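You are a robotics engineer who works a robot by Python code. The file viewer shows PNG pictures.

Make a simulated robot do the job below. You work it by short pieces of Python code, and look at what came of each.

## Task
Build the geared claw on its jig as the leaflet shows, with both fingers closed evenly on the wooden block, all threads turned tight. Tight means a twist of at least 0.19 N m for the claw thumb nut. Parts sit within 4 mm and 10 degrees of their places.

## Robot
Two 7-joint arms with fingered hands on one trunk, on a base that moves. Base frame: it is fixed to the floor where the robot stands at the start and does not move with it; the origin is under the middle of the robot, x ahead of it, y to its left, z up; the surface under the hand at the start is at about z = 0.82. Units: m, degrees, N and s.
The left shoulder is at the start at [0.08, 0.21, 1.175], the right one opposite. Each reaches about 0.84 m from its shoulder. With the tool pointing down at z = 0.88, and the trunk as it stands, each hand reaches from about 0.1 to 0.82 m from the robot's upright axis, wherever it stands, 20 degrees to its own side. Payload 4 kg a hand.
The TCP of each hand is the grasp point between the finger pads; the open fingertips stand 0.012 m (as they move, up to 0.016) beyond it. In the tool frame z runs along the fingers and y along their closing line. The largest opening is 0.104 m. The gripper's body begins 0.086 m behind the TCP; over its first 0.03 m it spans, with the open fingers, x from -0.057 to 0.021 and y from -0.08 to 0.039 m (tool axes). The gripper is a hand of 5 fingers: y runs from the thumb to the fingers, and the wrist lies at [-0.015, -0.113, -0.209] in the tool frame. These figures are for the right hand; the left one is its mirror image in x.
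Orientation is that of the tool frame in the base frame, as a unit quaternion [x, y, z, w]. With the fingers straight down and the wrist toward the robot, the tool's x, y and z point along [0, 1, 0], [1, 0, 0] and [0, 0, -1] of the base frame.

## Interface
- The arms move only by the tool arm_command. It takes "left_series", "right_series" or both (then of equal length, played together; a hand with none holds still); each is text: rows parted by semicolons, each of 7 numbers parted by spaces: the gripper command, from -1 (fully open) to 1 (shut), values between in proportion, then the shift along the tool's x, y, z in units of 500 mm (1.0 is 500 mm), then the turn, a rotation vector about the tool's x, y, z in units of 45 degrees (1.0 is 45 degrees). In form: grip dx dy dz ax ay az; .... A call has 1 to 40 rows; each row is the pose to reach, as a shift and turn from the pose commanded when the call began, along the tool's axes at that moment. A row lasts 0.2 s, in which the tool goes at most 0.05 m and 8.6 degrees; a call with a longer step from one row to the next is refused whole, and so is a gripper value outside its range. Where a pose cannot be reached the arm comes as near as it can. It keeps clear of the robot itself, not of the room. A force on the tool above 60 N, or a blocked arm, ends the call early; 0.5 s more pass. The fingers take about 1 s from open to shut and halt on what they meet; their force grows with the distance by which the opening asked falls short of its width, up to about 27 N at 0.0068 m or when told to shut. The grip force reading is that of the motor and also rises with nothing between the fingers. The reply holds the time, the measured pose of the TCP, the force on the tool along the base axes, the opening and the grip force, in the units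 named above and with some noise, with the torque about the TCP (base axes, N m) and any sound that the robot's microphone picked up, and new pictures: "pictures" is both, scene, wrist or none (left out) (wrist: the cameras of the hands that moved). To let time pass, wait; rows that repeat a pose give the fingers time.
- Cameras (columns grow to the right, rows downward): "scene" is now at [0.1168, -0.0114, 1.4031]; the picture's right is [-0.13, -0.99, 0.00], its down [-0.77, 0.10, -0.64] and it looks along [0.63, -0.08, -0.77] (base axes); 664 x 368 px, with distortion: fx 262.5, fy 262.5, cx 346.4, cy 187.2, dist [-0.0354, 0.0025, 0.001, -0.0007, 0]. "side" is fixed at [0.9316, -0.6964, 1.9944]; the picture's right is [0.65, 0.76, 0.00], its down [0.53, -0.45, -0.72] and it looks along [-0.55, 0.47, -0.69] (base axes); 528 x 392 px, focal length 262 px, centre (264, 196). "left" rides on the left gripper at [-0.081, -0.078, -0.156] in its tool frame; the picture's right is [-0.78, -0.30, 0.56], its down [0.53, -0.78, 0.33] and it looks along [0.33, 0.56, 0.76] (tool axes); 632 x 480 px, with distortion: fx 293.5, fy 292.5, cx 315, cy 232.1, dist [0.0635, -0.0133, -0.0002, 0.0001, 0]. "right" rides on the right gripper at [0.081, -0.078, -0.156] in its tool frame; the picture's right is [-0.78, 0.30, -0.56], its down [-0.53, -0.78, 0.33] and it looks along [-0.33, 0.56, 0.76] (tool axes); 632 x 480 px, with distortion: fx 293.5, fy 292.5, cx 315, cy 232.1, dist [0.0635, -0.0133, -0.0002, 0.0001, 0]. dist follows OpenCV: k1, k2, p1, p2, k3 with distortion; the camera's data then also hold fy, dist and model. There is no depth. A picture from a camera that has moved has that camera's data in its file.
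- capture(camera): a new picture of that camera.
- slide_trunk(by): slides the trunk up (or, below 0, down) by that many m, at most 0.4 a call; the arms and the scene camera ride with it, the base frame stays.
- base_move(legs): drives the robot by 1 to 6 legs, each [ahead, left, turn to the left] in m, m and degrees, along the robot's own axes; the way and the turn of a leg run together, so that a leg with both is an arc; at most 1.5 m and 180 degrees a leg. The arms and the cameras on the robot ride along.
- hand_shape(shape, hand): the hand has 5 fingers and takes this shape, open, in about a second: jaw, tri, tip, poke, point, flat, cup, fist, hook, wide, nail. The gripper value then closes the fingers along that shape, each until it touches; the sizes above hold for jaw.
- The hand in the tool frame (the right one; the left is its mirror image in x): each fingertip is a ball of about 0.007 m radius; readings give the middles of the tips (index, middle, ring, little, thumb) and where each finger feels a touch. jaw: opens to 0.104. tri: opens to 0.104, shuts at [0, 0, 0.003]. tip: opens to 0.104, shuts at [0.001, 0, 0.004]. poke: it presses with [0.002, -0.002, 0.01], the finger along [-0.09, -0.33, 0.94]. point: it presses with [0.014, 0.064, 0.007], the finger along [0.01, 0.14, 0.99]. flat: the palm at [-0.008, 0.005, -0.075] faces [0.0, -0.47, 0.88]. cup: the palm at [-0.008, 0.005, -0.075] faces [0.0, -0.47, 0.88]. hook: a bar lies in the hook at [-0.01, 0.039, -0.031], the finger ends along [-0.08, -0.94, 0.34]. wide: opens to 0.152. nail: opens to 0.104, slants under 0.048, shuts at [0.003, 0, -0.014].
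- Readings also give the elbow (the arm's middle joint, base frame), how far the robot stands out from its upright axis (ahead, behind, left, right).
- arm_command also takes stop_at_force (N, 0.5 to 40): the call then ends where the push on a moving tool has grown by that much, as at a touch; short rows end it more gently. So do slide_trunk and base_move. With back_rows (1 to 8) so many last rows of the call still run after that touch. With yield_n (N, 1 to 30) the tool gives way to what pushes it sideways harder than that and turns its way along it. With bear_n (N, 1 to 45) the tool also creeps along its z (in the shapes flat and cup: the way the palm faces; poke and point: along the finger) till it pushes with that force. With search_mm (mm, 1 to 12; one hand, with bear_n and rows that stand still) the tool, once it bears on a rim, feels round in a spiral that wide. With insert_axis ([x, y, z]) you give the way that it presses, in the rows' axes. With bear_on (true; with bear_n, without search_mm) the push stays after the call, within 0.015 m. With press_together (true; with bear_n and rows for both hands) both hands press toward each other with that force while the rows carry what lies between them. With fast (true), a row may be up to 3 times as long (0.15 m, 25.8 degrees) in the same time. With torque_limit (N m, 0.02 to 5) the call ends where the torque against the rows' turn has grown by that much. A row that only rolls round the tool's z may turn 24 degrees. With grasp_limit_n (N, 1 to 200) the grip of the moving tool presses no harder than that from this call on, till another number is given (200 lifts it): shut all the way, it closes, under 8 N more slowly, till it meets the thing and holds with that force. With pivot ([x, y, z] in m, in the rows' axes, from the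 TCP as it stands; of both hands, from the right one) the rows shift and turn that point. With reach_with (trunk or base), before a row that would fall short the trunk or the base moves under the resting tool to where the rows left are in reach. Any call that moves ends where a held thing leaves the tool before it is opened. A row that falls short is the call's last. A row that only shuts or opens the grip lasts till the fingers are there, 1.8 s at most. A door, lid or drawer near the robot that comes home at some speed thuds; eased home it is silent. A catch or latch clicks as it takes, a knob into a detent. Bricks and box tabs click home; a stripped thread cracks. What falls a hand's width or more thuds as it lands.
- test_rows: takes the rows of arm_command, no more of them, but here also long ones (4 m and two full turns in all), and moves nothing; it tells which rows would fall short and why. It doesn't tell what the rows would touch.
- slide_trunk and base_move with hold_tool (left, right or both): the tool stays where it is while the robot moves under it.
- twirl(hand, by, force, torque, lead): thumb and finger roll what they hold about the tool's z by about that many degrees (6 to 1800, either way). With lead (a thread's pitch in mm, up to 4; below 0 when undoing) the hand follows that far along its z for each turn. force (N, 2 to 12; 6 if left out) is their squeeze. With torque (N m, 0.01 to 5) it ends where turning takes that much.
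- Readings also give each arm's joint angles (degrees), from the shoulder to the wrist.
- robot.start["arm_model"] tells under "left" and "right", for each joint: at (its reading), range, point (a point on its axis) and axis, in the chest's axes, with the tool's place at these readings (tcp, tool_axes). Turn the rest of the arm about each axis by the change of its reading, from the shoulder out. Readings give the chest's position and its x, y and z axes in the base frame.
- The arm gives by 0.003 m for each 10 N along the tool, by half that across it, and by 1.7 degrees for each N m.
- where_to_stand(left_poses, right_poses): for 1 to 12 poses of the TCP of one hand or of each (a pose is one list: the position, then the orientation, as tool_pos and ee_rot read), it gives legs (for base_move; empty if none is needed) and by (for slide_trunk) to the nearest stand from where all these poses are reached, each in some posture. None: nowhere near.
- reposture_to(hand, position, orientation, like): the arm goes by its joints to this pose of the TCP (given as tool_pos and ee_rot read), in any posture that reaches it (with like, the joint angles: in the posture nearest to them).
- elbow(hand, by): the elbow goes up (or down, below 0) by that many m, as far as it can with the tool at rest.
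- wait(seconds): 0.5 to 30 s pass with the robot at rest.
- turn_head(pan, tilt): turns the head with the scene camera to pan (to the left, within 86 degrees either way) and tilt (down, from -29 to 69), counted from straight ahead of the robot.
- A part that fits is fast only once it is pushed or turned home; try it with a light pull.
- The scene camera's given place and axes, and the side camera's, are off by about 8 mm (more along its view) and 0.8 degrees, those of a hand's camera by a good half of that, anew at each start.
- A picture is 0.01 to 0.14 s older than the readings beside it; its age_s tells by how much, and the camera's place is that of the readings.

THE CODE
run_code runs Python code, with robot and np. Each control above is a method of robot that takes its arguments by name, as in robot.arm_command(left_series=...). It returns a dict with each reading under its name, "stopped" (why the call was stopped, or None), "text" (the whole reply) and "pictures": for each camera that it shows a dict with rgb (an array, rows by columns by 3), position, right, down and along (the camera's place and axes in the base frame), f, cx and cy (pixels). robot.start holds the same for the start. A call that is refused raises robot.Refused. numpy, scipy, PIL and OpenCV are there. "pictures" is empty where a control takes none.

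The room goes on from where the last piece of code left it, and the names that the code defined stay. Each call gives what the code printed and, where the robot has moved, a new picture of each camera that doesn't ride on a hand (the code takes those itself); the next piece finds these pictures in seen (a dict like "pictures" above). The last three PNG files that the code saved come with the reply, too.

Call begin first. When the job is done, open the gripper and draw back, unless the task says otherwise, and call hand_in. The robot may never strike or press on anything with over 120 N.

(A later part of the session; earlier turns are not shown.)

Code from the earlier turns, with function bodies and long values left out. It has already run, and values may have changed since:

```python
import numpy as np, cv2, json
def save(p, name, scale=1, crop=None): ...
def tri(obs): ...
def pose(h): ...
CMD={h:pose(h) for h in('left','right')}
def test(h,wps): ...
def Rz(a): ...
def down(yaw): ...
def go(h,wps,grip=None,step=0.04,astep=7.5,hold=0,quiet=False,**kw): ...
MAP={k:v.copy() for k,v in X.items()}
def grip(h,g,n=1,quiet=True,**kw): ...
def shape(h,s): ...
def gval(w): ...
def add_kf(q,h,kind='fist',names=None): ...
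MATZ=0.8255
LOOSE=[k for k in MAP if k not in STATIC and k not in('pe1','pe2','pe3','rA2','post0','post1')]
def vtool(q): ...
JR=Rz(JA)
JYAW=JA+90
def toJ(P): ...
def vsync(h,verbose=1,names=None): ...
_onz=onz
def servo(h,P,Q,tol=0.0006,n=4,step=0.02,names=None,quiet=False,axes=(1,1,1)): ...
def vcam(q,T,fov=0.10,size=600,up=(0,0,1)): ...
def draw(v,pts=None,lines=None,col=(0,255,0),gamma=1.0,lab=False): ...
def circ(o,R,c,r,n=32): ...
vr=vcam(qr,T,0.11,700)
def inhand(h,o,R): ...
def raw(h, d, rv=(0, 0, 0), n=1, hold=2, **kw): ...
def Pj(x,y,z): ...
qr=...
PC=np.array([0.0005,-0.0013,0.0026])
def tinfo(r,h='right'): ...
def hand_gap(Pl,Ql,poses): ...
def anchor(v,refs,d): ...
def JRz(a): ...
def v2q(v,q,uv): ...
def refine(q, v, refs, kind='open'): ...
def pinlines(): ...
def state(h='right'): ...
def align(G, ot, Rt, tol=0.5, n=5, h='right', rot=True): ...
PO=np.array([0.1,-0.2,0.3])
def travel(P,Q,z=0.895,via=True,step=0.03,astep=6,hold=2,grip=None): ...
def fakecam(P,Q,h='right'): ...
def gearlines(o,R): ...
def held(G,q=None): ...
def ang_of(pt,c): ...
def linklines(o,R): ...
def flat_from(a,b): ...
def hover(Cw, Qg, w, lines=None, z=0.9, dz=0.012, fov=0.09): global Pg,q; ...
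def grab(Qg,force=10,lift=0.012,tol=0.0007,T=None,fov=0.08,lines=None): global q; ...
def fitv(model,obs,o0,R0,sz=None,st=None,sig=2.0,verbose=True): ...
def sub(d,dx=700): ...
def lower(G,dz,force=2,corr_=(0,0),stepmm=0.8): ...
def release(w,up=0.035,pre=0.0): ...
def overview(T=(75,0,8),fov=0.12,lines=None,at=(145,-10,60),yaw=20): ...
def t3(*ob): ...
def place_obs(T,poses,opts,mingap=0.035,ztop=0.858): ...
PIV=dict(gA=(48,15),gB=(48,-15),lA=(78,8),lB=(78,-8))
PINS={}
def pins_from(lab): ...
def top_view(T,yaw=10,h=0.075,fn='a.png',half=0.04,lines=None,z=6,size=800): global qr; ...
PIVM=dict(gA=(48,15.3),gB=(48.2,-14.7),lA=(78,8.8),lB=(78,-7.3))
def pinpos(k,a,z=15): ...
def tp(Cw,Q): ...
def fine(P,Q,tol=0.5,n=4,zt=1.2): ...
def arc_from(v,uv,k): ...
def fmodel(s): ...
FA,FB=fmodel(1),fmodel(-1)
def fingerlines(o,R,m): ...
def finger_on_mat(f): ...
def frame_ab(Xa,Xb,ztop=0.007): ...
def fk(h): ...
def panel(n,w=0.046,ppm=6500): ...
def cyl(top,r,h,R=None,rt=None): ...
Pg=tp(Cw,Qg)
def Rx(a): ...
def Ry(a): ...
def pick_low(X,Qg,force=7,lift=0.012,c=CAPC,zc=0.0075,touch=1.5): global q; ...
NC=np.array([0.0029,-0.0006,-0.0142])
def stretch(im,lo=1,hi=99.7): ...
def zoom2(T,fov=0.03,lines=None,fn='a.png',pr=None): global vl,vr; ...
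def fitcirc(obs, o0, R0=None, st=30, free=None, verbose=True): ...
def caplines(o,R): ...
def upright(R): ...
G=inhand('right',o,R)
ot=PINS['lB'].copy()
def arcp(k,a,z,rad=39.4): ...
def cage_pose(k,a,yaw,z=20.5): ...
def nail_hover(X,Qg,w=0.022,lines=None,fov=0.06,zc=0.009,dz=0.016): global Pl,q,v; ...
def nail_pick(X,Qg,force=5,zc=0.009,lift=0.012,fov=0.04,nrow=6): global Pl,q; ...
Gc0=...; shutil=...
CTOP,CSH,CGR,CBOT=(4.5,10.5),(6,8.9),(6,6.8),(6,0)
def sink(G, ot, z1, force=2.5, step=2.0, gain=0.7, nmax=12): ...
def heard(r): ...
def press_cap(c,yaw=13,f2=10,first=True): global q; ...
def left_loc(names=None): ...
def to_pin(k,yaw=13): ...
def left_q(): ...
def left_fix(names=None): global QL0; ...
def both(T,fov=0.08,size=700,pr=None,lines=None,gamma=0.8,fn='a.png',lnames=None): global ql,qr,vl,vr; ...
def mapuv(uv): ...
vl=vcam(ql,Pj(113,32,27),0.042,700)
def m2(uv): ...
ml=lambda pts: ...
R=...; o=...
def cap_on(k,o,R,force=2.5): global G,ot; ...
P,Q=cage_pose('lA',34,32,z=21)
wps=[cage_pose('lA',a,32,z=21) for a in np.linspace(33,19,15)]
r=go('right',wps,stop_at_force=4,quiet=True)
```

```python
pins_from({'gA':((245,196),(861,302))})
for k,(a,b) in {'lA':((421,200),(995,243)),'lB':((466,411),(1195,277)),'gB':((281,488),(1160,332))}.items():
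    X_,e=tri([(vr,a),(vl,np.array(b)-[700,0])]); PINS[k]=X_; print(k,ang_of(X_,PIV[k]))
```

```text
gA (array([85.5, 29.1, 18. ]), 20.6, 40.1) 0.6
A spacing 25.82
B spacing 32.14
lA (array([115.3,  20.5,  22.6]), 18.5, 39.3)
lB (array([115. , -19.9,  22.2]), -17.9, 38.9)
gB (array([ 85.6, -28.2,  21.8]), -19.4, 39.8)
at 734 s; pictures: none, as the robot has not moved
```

```python
r=grip('right',gval(0.020),2)
r=raw('right',np.array([0,0,0.006]),n=4,hold=0); r=raw('right',np.array([0,0,0.03]),n=4,hold=1); CMD['right']=pose('right')
X=MAP['capA']; Qg=down(80); Pl=np.r_[X[:2],MATZ+0.009]-Qg.apply(NC)
print({k:np.round(MAP[k]*1000) for k in('sv_a','sv_b','sv_c','sv_d','f1a','f1b')})
print(test('right',[(Pl+[0,0,0.05],Qg),(Pl,Qg)])[:100])
r=grip('right',gval(0.024),1)
travel(Pl+[0,0,0.04],Qg,z=0.885)
q=vsync('right'); v=vcam(q,X,0.06,600)
save(np.hstack([draw(vcam(q,X,0.2,600)),draw(v,None,cyl(X,6.2,10.2,rt=4.7))]),'a.png')
```

```text
{'sv_a': array([ 712., -177.,  869.]), 'sv_b': array([ 719., -216.,  870.]), 'sv_c': array([ 699., -220.,  870.]), 'sv_d': array([ 692., -181.,  869.]), 'f1a': array([ 572., -209.,  838.]), 'f1b': array([ 571., -240.,  839.])}
every row is in reach
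right fingertips at the last pose, as now bent (base frame): [[0.625, -0.146, 
right n=10 med=0.61 d=[-0.4  0.6  0.9] [0.05 0.05 0.07]
at 742 s; pictures: scene, side, a.png
```

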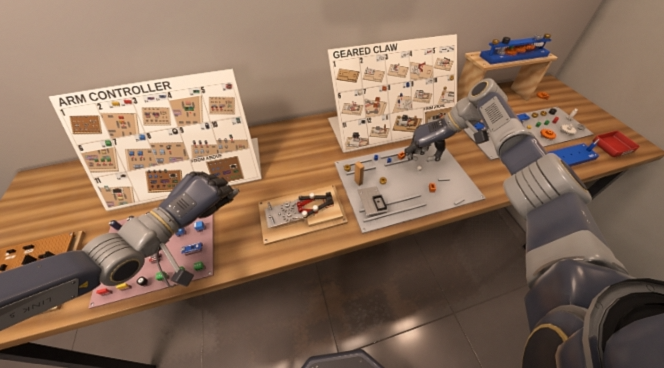

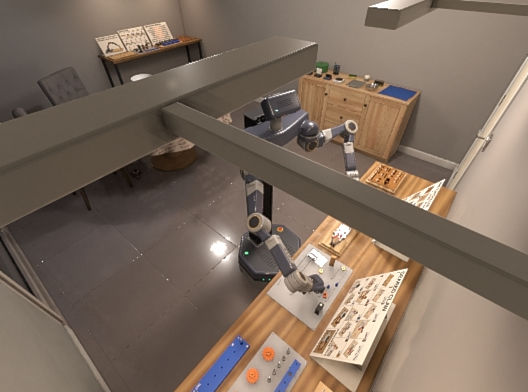

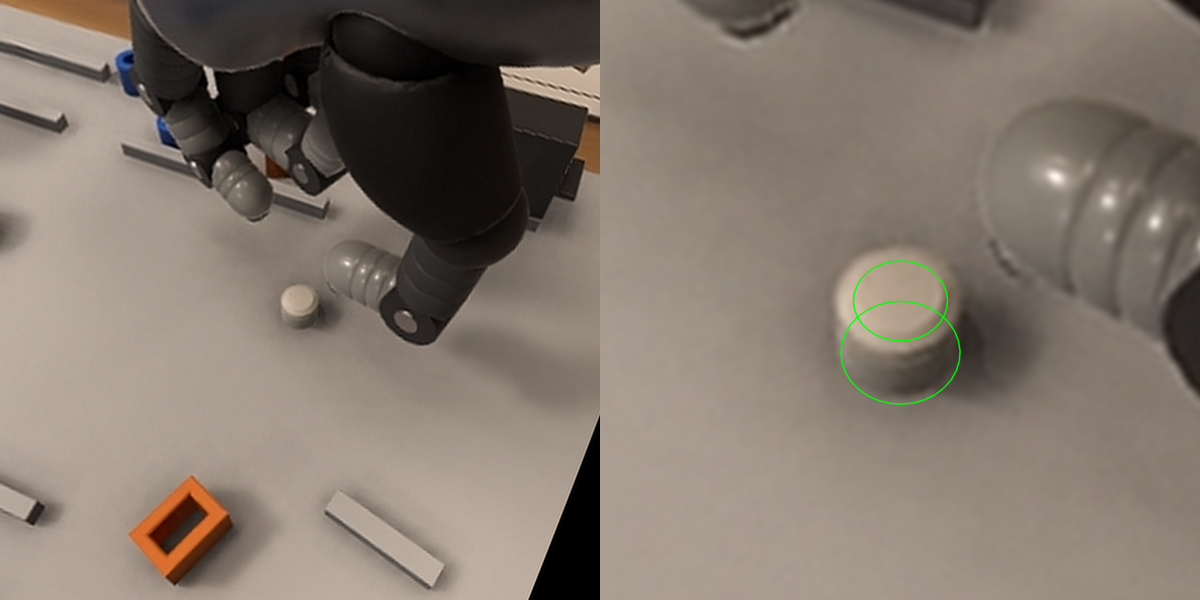

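```python
X=_onz(v,(300,297),0.8357)
q=servo('right',np.r_[X[:2],MATZ+0.009]-Qg.apply(NC)+[0,0,0.015],Qg,tol=0.0012,n=2,axes=(1,1,0.4),quiet=True)
ok=nail_pick(X,Qg)
def to_pin(k,yaw=13):
    shutil.copy('a.png','b.png')
    Q=down(JYAW+yaw); P=np.r_[PINS[k][:2],Pj(0,0,34)[2]]-Q.apply(Gc0[0]+[0.003,-0.003,0])
    print('gap',hand_gap(*pose('left'),[(P,Q)]))
    r=travel(P,Q,z=0.885); print(tinfo(r))
    both(Pj(85,-30,26),0.05); CMD['right']=vtool(qr); zoom2(np.r_[PINS[k][:2],Pj(0,0,29)[2]],0.04)
if ok: to_pin('gA',25)
```

```text
[-0.6, 0.4, 3.4] open 24.4 gf 0.0 tips [[3.2, 19.1, -14.1], [-8.8, -4.2, -47.8], [2.0, -20.1, -14.6]] touch ['right_touch: [[0.0062, 0.015, -0.0073], -, -, -, [0.0028, -0.0198, -0.0067]]']
off(tool) [-0.4  0.4  2.7]
open 10.2 gf 4.8 tips [[3.2, 9.5, -15.2], [-8.5, -3.5, -49.9], [2.3, -13.5, -15.7]] touch ['right_touch: [[0.0044, 0.01, -0.0117], -, -, -, [0.0033, -0.0069, -0.0161]]']
open 7.3 gf 4.8 tips [[3.9, 10.3, -14.2], [-8.4, -3.7, -57.3], [1.8, -12.7, -15.2]] touch ['right_touch: [[0.0034, 0.0051, -0.014], -, -, -, [0.0024, -0.0066, -0.0148]]'] None
gap 0.07550818667312516
open 5.8 gf 5.0 tips [[3.4, 9.3, -13.5], [-8.4, -3.7, -57.3], [2.9, -12.7, -14.8]] touch ['right_touch: [[0.002, 0.0043, -0.0122], -, -, -, [0.0034, -0.0084, -0.0151]]']
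right n=5 med=0.42 d=[-0.3  0.8 -0.3] [ 0.03 -0.02  0.03] 
left fixed: n=3 med err [-0.15 -0.17]
tool J [90.5 34.9 24.3]
at 754 s; pictures: scene, side, b.png, a.png
```

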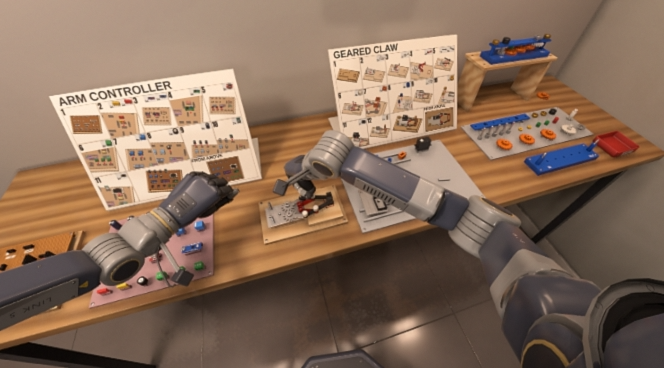

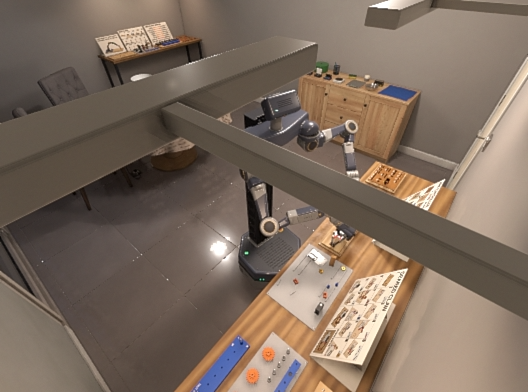

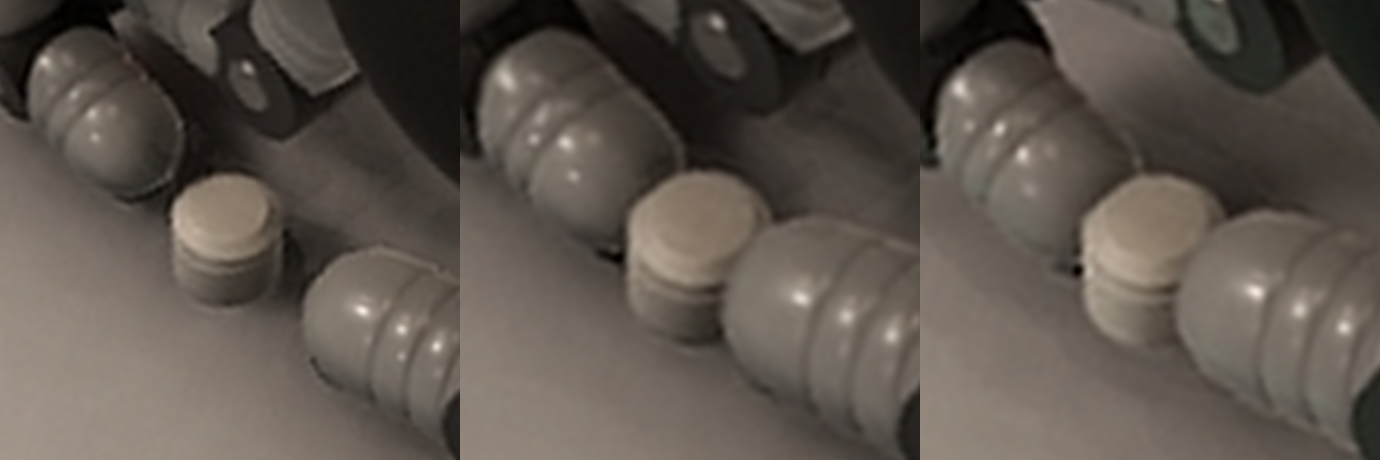

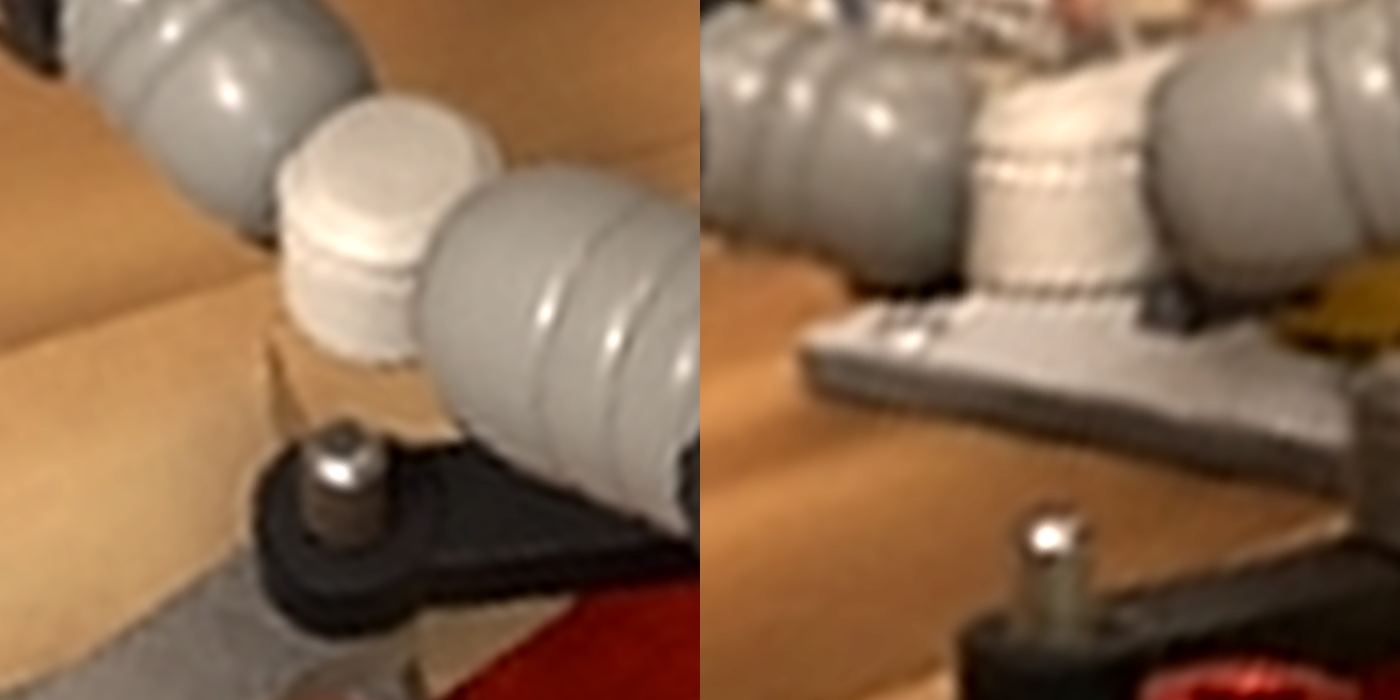

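```python
o0=held(Gc0)[0]
o,R=fitcirc([(vr,CTOP,[(305,170),(335,115),(395,95),(455,118),(473,160),(430,203),(370,210)]),(vr,CGR,[(295,240),(335,265),(400,272)]),(vr,CBOT,[(285,295),(315,342),(370,362),(415,358)]),(vr,CSH,[(277,185),(502,165)]),
 (vl,CTOP,[(305,92),(350,84)]),(vl,CGR,[(280,168),(360,170),(440,162)]),(vl,CBOT,[(268,275),(305,292),(360,295),(420,290),(462,272)])],o0)
pins_from({'gA':((345,449),(1052,524))})
zoom2(np.r_[PINS['gA'][:2],Pj(0,0,29)[2]],0.04,caplines(o,R)+[circ(PINS['gA'],JR,(0,0,-1),2.25)],fn='b.png')
ok=cap_on('gA',o,R)
```

```text
P [88.3 30.3 32.6] axis lean X,Y [2.  6.2] sd [0.2 0.2 0.1] [1.1 0.9] res [5, -6, -1, -1, 1, -1, 0, 0, -3, -7, -1, 2, 1, -2, 3, 4, -2, 2, -5, -1, 1, 1, 0, 4, 5, -2]
gA (array([85.3, 29. , 18.8]), 20.6, 39.8) 2.6
A spacing 31.18
B spacing 30.61
  align [3.  1.4 9.6] [-6.2  2.   0. ] 5
  align [0.3 0.1 1.1] [-0.1 -0.   0.1] 5
  align [0.3 0.1 3.1] [-0.1 -0.   0.1] 5
  align [-0.2  0.   0.7] [-0.2 -0.   0.1] 4
  sink [-0.2  0. ] 21.7 [0.7 0.5 0. ] []
  sink [-1.2  0.5] 18.3 [ 0.  -0.3  0. ] []
  sink [ 0.4 -0.4] 16.1 [ 0.4 -0.1 -0.5] []
  sink [-0.1 -0.6] 14.8 [0.8 0.1 0.4] []
  sink [ 0.  -0.2] 12.7 [-0.4  0.8  0.3] []
  sink [-0.  -0.2] 12.6 [-0.9 -1.3  2.2] []
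  sink [0.1 0.4] 12.2 done
right n=4 med=0.40 d=[-0.7  0.6 -1.1] [ 0.03 -0.01 -0.02] 
left fixed: n=3 med err [ 0.09 -0.03]
tool J [87.8 34.8  4.4]
at 762 s; pictures: scene, side, b.png, a.png
```

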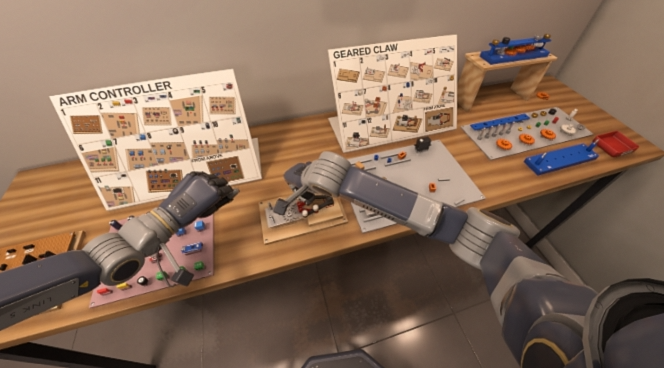

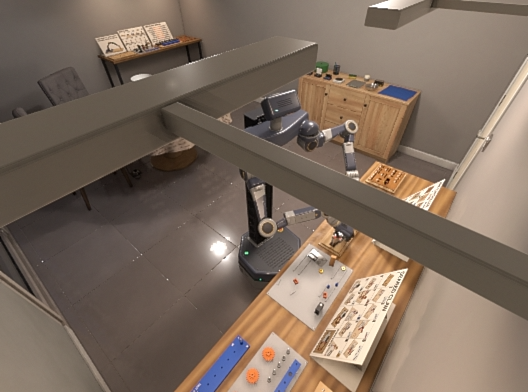

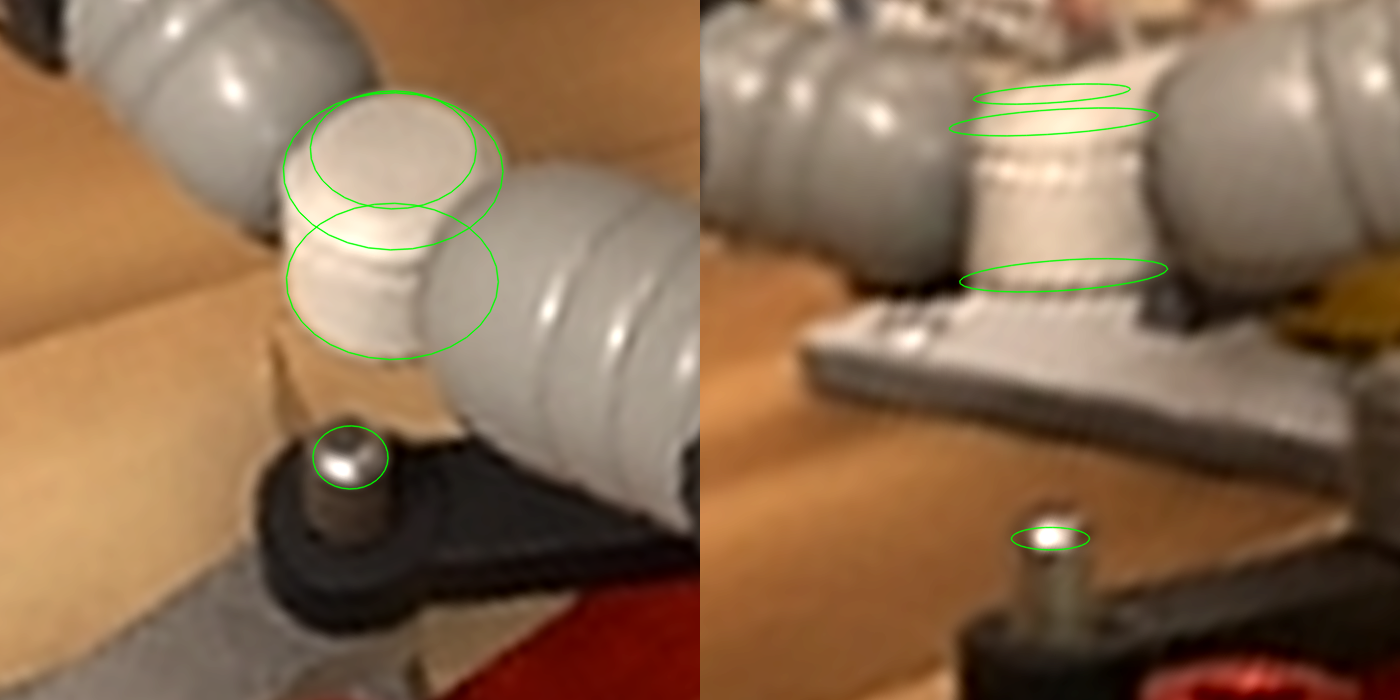

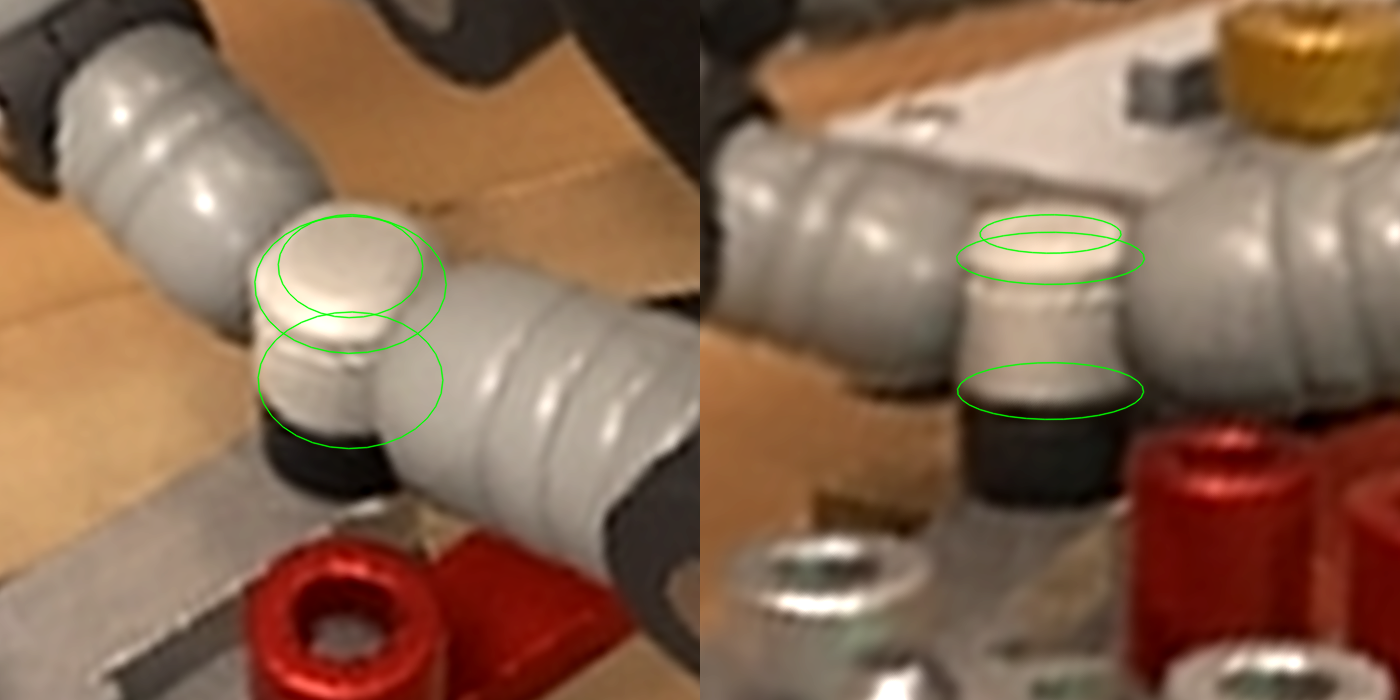

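```python
press_cap(ot,yaw=25)
```

```text
fine [-0.2  0.4  0.4] 2
stop [-0.6, -0.5, 0.1] [] open 0.1 gf 12.3 tips [[4.9, 4.2, -13.8], [-8.1, -1.9, -58.7], [1.7, -7.4, -15.6]] touch []
[85.3 28.1 21.7]
stop [0.4, 1.2, 2.1] ['heard: snap'] open 0.1 gf 11.8 tips [[4.6, 2.8, -14.8], [-8.1, -1.9, -58.7], [1.8, -6.0, -16.6]] touch []
[85.4 28.3 21.3]
right n=5 med=0.58 d=[-0.2 -0.1 -0.6] [-0.   -0.    0.02] 
left fixed: n=2 med err [ 0.   -0.05]
tool J [88.  30.1 14.7]
right n=5 med=0.40 d=[-0.2  2.2 -0.2] [ 0.02  0.   -0.07] 
left fixed: n=3 med err [ 0.06 -0.16]
tool J [89.1 29.8 46.3]
at 778 s; pictures: scene, side, b.png, a.png
```

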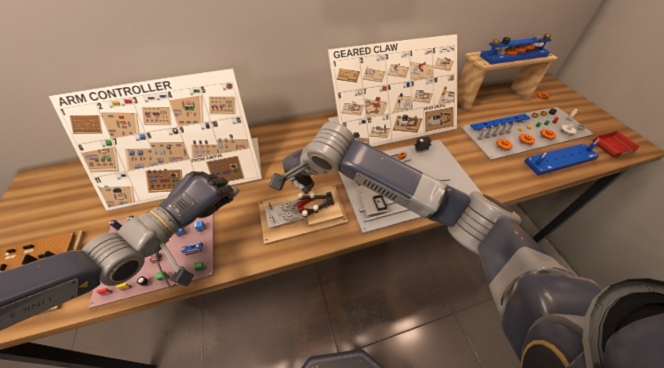

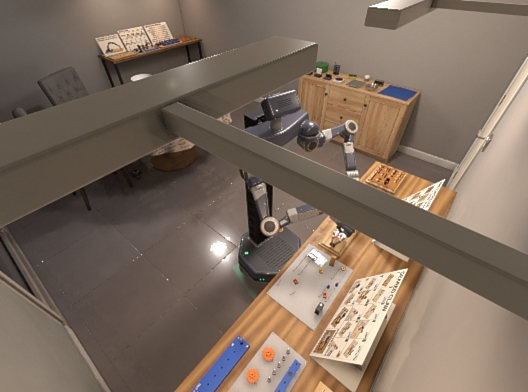

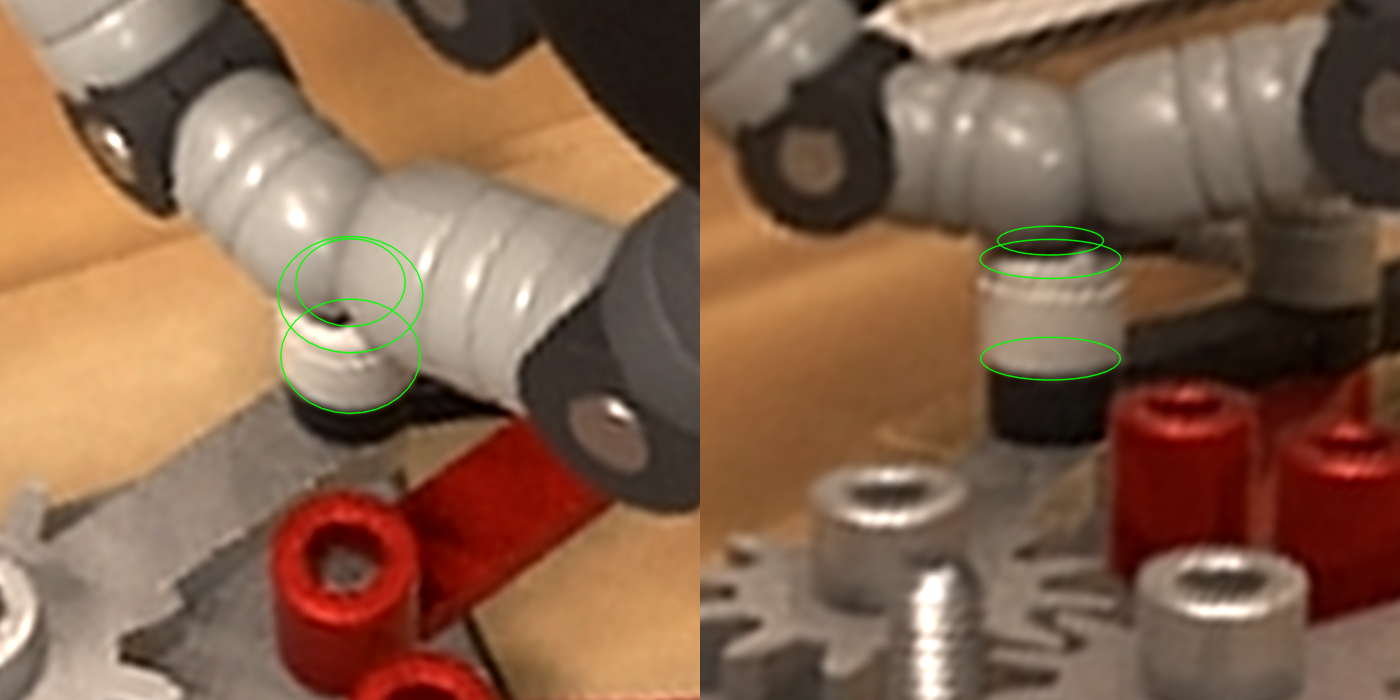

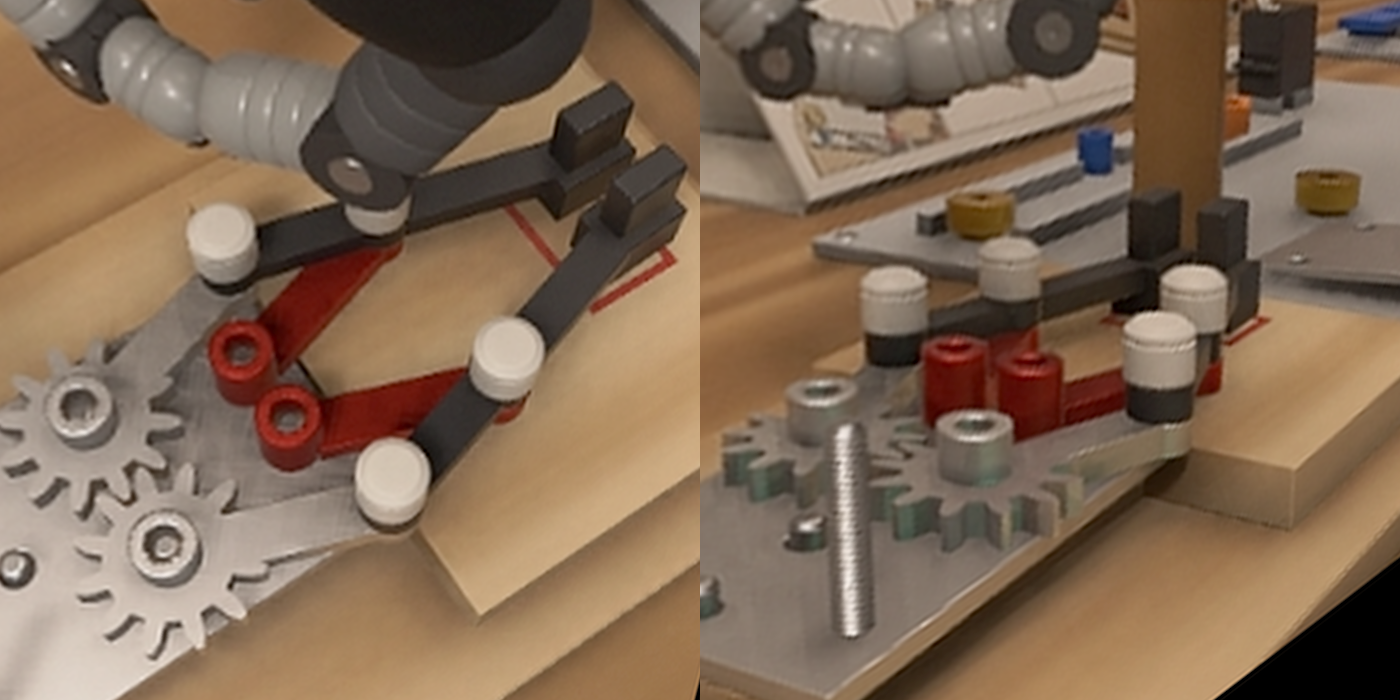

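```python
def swing(k,a0,a1,y0,y1,z=21):
    r=grip('right',gval(0.020),2)
    P,Q=cage_pose(k,a0,y0,z=z)
    P0,Q0=CMD['right']; zz=max(P0[2],P[2]+0.02)
    go('right',[(np.r_[P[:2],zz],Q),(P+[0,0,0.013],Q)],hold=1,quiet=True,step=0.015,astep=5)
    q=fine(P+[0,0,0.013],Q,tol=1.0,n=2)
    r=raw('right',np.array([0,0,-0.013]),n=10,hold=0,stop_at_force=3)
    if r['stopped']: print('STOPPED going down',tinfo(r)); return
    q=fine(P,Q,tol=0.9,n=2,zt=0.8)
    r=grip('right',gval(0.0135),2); print(tinfo(r))
    n=int(abs(a1-a0)/1.3)+1
    wps=[cage_pose(k,a,y,z=z) for a,y in zip(np.linspace(a0,a1,n+1)[1:],np.linspace(y0,y1,n+1)[1:])]
    r=go('right',wps,stop_at_force=4,quiet=True); print(r['stopped'],r['right_force'],tinfo(r))
    r=grip('right',gval(0.020),2)
    r=raw('right',np.array([0,0,0.006]),n=4,hold=0); r=raw('right',np.array([0,0,0.03]),n=4,hold=1); CMD['right']=pose('right')
CMD['right']=vtool(qr)
swing('lA',18.5,43,32,36)
overview(T=(110,0,10),fov=0.15,at=(165,-10,55),yaw=13)
```

```text
fine [-0.2  0.8 -0.4] 2
  fine [-0.1 -0.2 -0.2] 1
open 13.0 gf 0.0 tips [[2.7, 14.3, -12.3], [-9.2, -4.5, -47.0], [2.0, -15.8, -15.5]] touch []
None [0.5, 0.0, -0.1] open 13.7 gf 0.2 tips [[2.7, 14.3, -12.3], [-9.2, -4.5, -47.0], [2.8, -15.2, -15.8]] touch ['right_touch: [-, -, -, -, [0.0024, -0.0075, -0.015]]']
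right n=9 med=0.52 d=[-0.4 -0.2 -1.4] [-0.04 -0.02 -0.01] 
left fixed: n=9 med err [-0.04 -0.19]
tool J [165.6 -10.5  56. ]
at 794 s; pictures: scene, side, a.png
```

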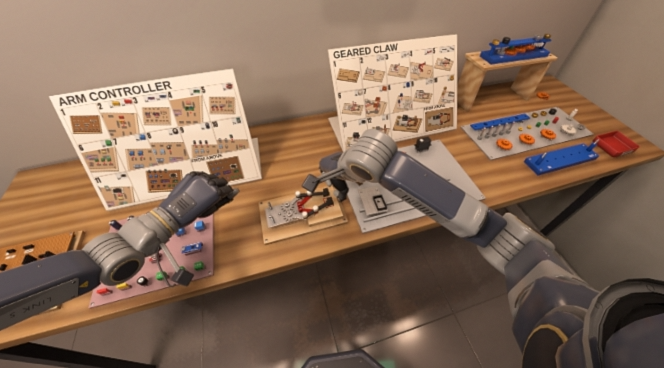

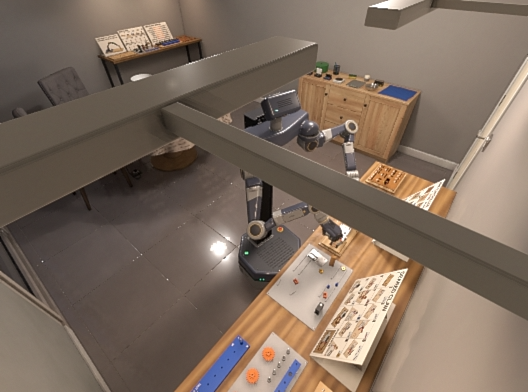

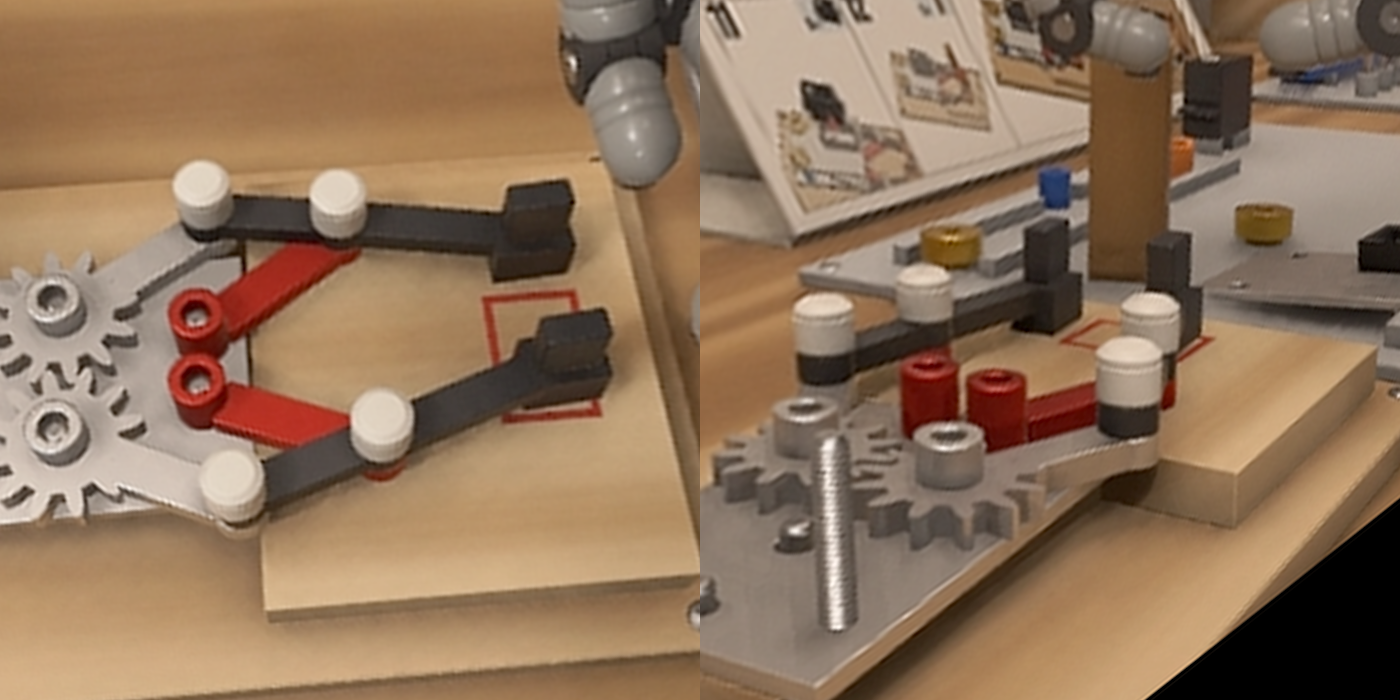

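```python
ANG={}
def caps_from(lab):
    for k,(a,b) in lab.items():
        if b is None: X_=_onz(vr,a,Pj(0,0,22.5)[2]); e=0
        else: X_,e=tri([(vr,a),(vl,np.array(b)-[700,0])])
        PINS[k]=X_; s=ang_of(X_,PIVM[k]); ANG[k]=s[1]; print(k,s,np.round(np.abs(e).max(),1))
caps_from({'gA':((202,183),(823,303)),'lA':((339,191),(925,274)),'gB':((232,476),(1129,347)),'lB':((382,414),(1150,303))})
print(hand_gap(*pose('left'),[cage_pose('lB',a,y) for a,y in((-23,-18),(-43,-28))]))
```

```text
gA (array([80.5, 37.4, 22.2]), 34.2, 39.3) 0.3
lA (array([110.3,  32.5,  22.3]), 36.3, 40.0) 0.6
gB (array([ 84.8, -31. ,  22.3]), -24.1, 40.0) 0.4
lB (array([114.5, -20.8,  22.1]), -20.3, 38.9) 0.9
0.040652330255205725
at 794 s; pictures: none, as the robot has not moved
```

```python
swing('lB',-20.3,-44,-15,-28)
overview(T=(110,0,10),fov=0.15,at=(165,-10,55),yaw=13)
```

```text
fine [ 0.  -0.3  0. ] 1
  fine [-0.5  0.3  0.3] 2
open 13.9 gf 0.0 tips [[3.2, 14.8, -14.7], [-8.3, -4.0, -48.0], [2.9, -14.5, -15.1]] touch []
None [0.6, 0.4, 0.3] open 13.9 gf 0.1 tips [[3.2, 14.2, -13.5], [-8.3, -4.0, -48.0], [2.9, -14.5, -15.1]] touch []
right n=9 med=0.62 d=[ 0.7  1.4 -0.2] [-0.02 -0.07 -0.06] 
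left fixed: n=9 med err [-0.03 -0.06]
tool J [164.9  -7.1  53.9]
at 813 s; pictures: scene, side, a.png
```

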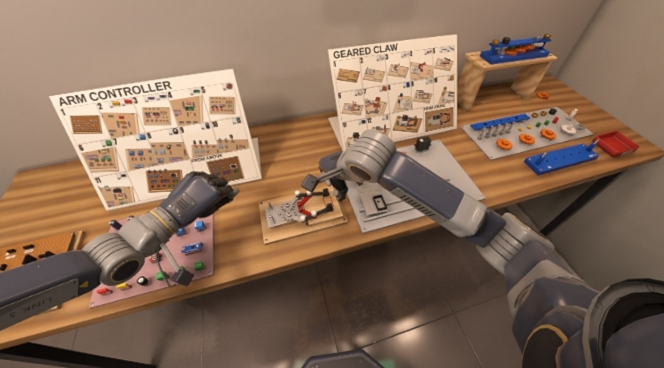

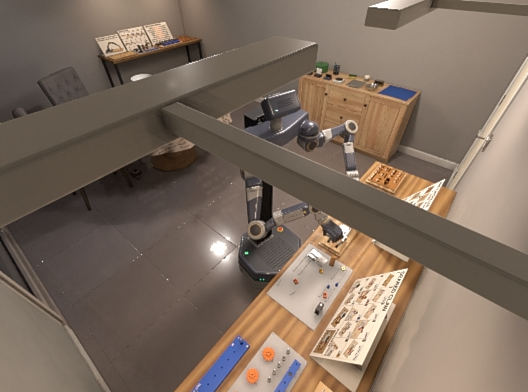

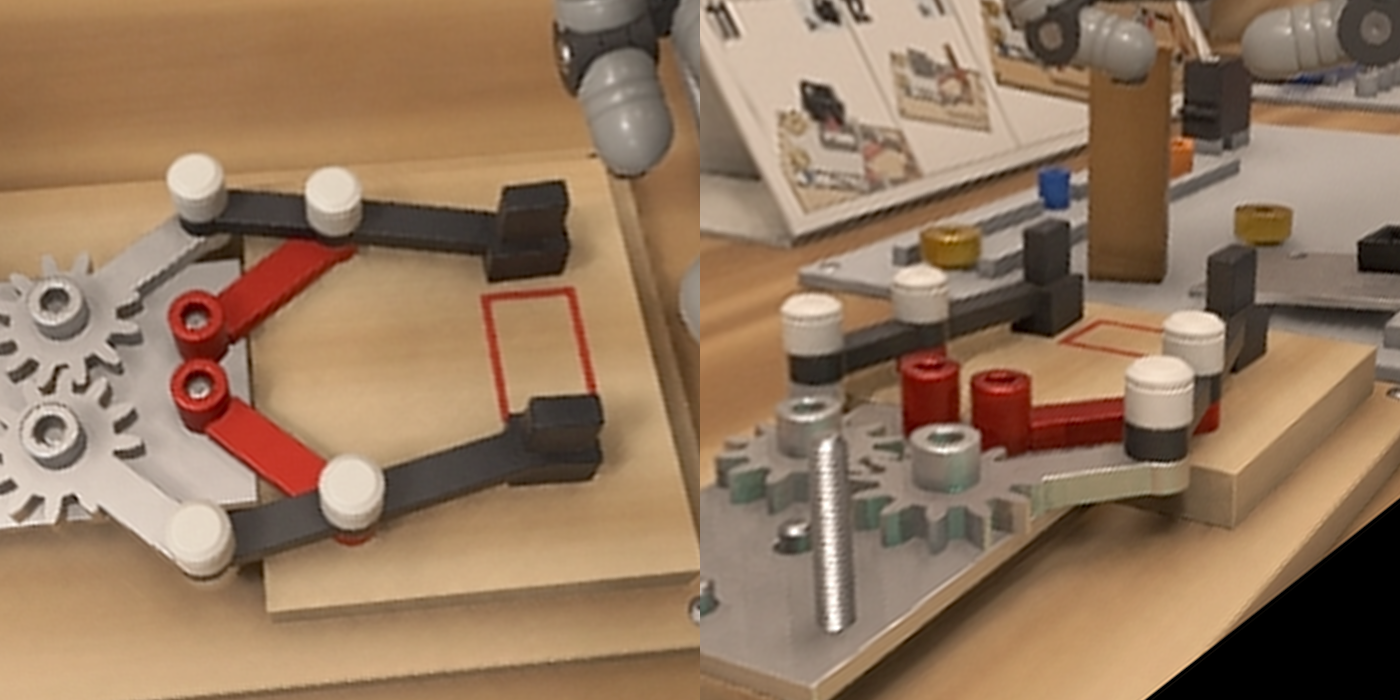

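```python
caps_from({'gA':((196,177),(812,303)),'lA':((333,188),(920,274)),'gB':((199,529),(1160,366)),'lB':((351,480),(1194,320))})
add_kf(qr,'right','open')
def rect_from(keys):
    P_=np.array([MAP[k] for k in keys]); c=P_.mean(0); e1=(P_[1]-P_[0]+P_[2]-P_[3])/2; e2=(P_[3]-P_[0]+P_[2]-P_[1])/2
    if np.linalg.norm(e1)<np.linalg.norm(e2): e1,e2=e2,e1
    return c,np.degrees(np.arctan2(e1[1],e1[0])),np.linalg.norm(e1),np.linalg.norm(e2)
def boxl(o,R,L,W,z0,z1,c=(0,0)):
    p=np.array([[-L/2,-W/2],[L/2,-W/2],[L/2,W/2],[-L/2,W/2],[-L/2,-W/2]])+c
    out=[o+R.apply(np.c_[p,np.full(5,z)]/1000) for z in {z0,z1}]
    if z0!=z1: out+=[o+R.apply(np.array([[*a,z0],[*a,z1]])/1000) for a in p[:4]]
    return out
def padlines(o,R): return boxl(o,R,22,15,0,15.7)+boxl(o,R,13.5,7,15.7,15.7)
c,a,L_,W_=rect_from(['pA0','pA1','pA2','pA3']); print(c,a,L_,W_); print(rect_from(['pB0','pB1','pB2','pB3']))
for k in ['pA0','pA1','pA2','pA3']: LOOSE.remove(k)
P0,Q0=CMD['right']; go('right',[(np.r_[P0[:2],0.915],Q0)],hold=1,quiet=True)
shape('right','tri')
if a>90: a-=180
if a<-90: a+=180
po,pR=np.r_[c[:2],MATZ],Rz(a)
Qg=down(a-90); TC=np.array([-0.0004,-0.0008,0.0033]); Cw=np.r_[c[:2],MATZ+0.0105]+Qg.apply(np.r_[PC[:2]-TC[:2],0])
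print(test('right',[(tp(Cw,Qg),Qg)])[:60])
hover(Cw,Qg,0.028,padlines(po,pR),dz=0.018,fov=0.07)
```

```text
gA (array([79.6, 39.5, 22.1]), 37.4, 39.9) 0.5
lA (array([109.4,  33.3,  22.4]), 37.9, 39.8) 0.7
gB (array([ 77.9, -40.5,  22.2]), -40.9, 39.4) 0.2
lB (array([107. , -33.9,  22.3]), -42.5, 39.4) 1.6
[ 0.5434 -0.1773  0.8411] 169.77412031087349 0.022099881873832477 0.014703244481065192
(array([ 0.6796, -0.125 ,  0.8412]), np.float64(-53.669541668872355), np.float64(0.02210459195593272), np.float64(0.014933702250322377))
every row is in reach
right fingertips at the last pose, as 
right n=3 med=0.28 d=[-0.2 -1.  -0.3] [-0.01  0.03  0.02] 
  servo [ 0.4 -0.9  1. ] [-0.01  0.2   0.15] n=3 med=0.50 d=[ 1.2 -1.6  0.9] [-0.03 -0.02  0.03]
  servo [-0.2  0.1 -0.4] [ 0.03  0.44 -0.25] n=4 med=0.92 d=[ 0.2 -0.8  0.4] [-0.01 -0.04  0.03]
open 27.7 gf 0.0 tips [[8.8, 21.4, 3.9], [-9.3, 21.0, 3.7], [-0.5, -21.9, 2.9]] touch []
at 824 s; pictures: scene, side, a.png
```

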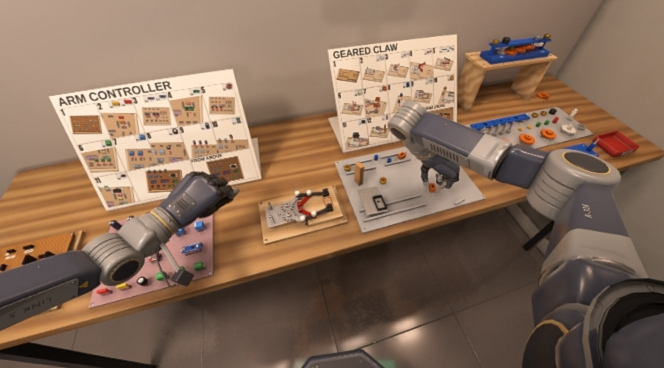

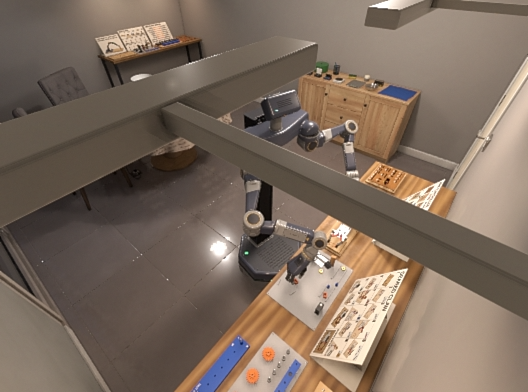

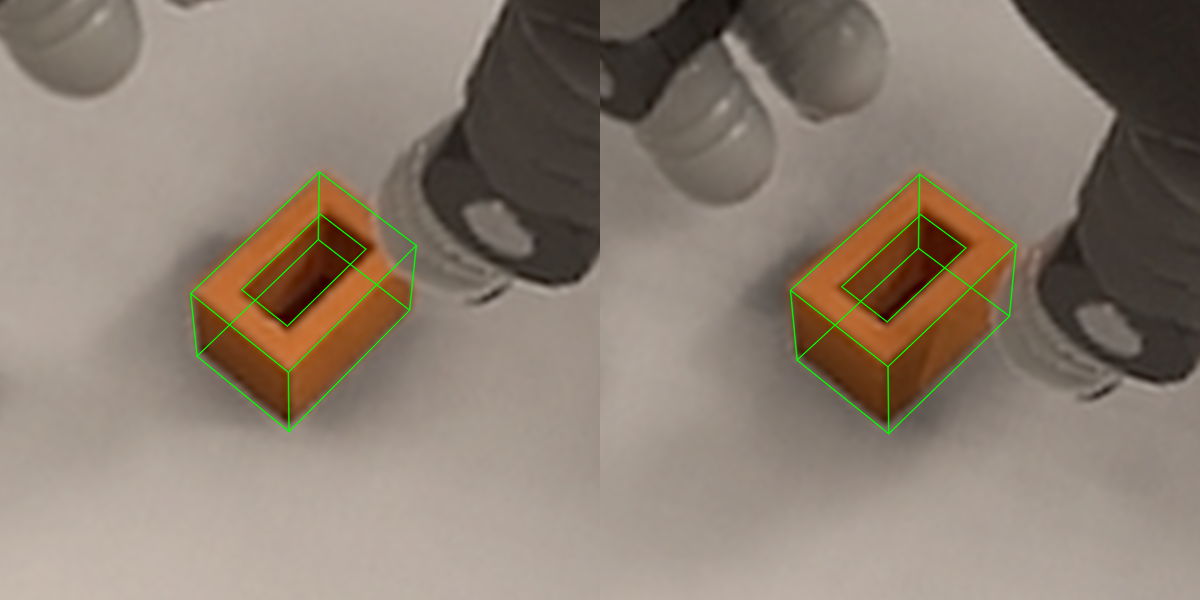

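```python
grab(Qg,8,lift=0.014,fov=0.06)
shutil.copy('a.png','b.png')
Gp0=(Qg.inv().apply(po-Pg),Qg.inv()*pR)
def tang(s):
    a_,b_=PINS['g'+s],PINS['l'+s]; d=b_-a_; yaw=np.degrees(np.arctan2(d[1],d[0])); m=FA if s=='A' else FB
    o_=np.r_[((a_+b_)/2)[:2],Pj(0,0,6)[2]]-Rz(yaw).apply([0.0154,0,0]); T_=o_+Rz(yaw).apply(np.array([m['t%d'%i] for i in range(4)])/1000)
    e=(T_[1]-T_[0]+T_[2]-T_[3]); 
    return T_.mean(0),np.degrees(np.arctan2(e[1],e[0])),T_
for s in 'AB': c_,y_,T_=tang(s); print(s,toJ(c_)-PO,y_-JYAW+90)
```

```text
off [ 0.6  0.1 -0.1] []
open 12.3 gf 8.3 tips [[8.8, 12.0, 3.9], [-8.8, 11.9, 3.5], [-0.3, -13.6, 2.8]] touch ['right_touch: [[0.009, 0.0072, 0.0039], [-0.008, 0.0057, 0.0036], -, -, [-0.0004, -0.0078, 0.0025]]']
open 12.3 gf 8.3 tips [[8.8, 12.0, 3.9], [-8.2, 11.2, 4.1], [1.2, -13.4, 2.7]] touch ['right_touch: [[0.0085, 0.0075, 0.0035], [-0.0085, 0.0056, 0.0021], -, -, [0.0001, -0.009, 0.0023]]'] [-0.13, -0.06, -0.06]
A [151.9681  24.1078  26.5   ] 0.9743172475234729
B [149.7501 -24.1137  26.5   ] -0.1795823632791098
at 830 s; pictures: scene, side, a.png, b.png
```

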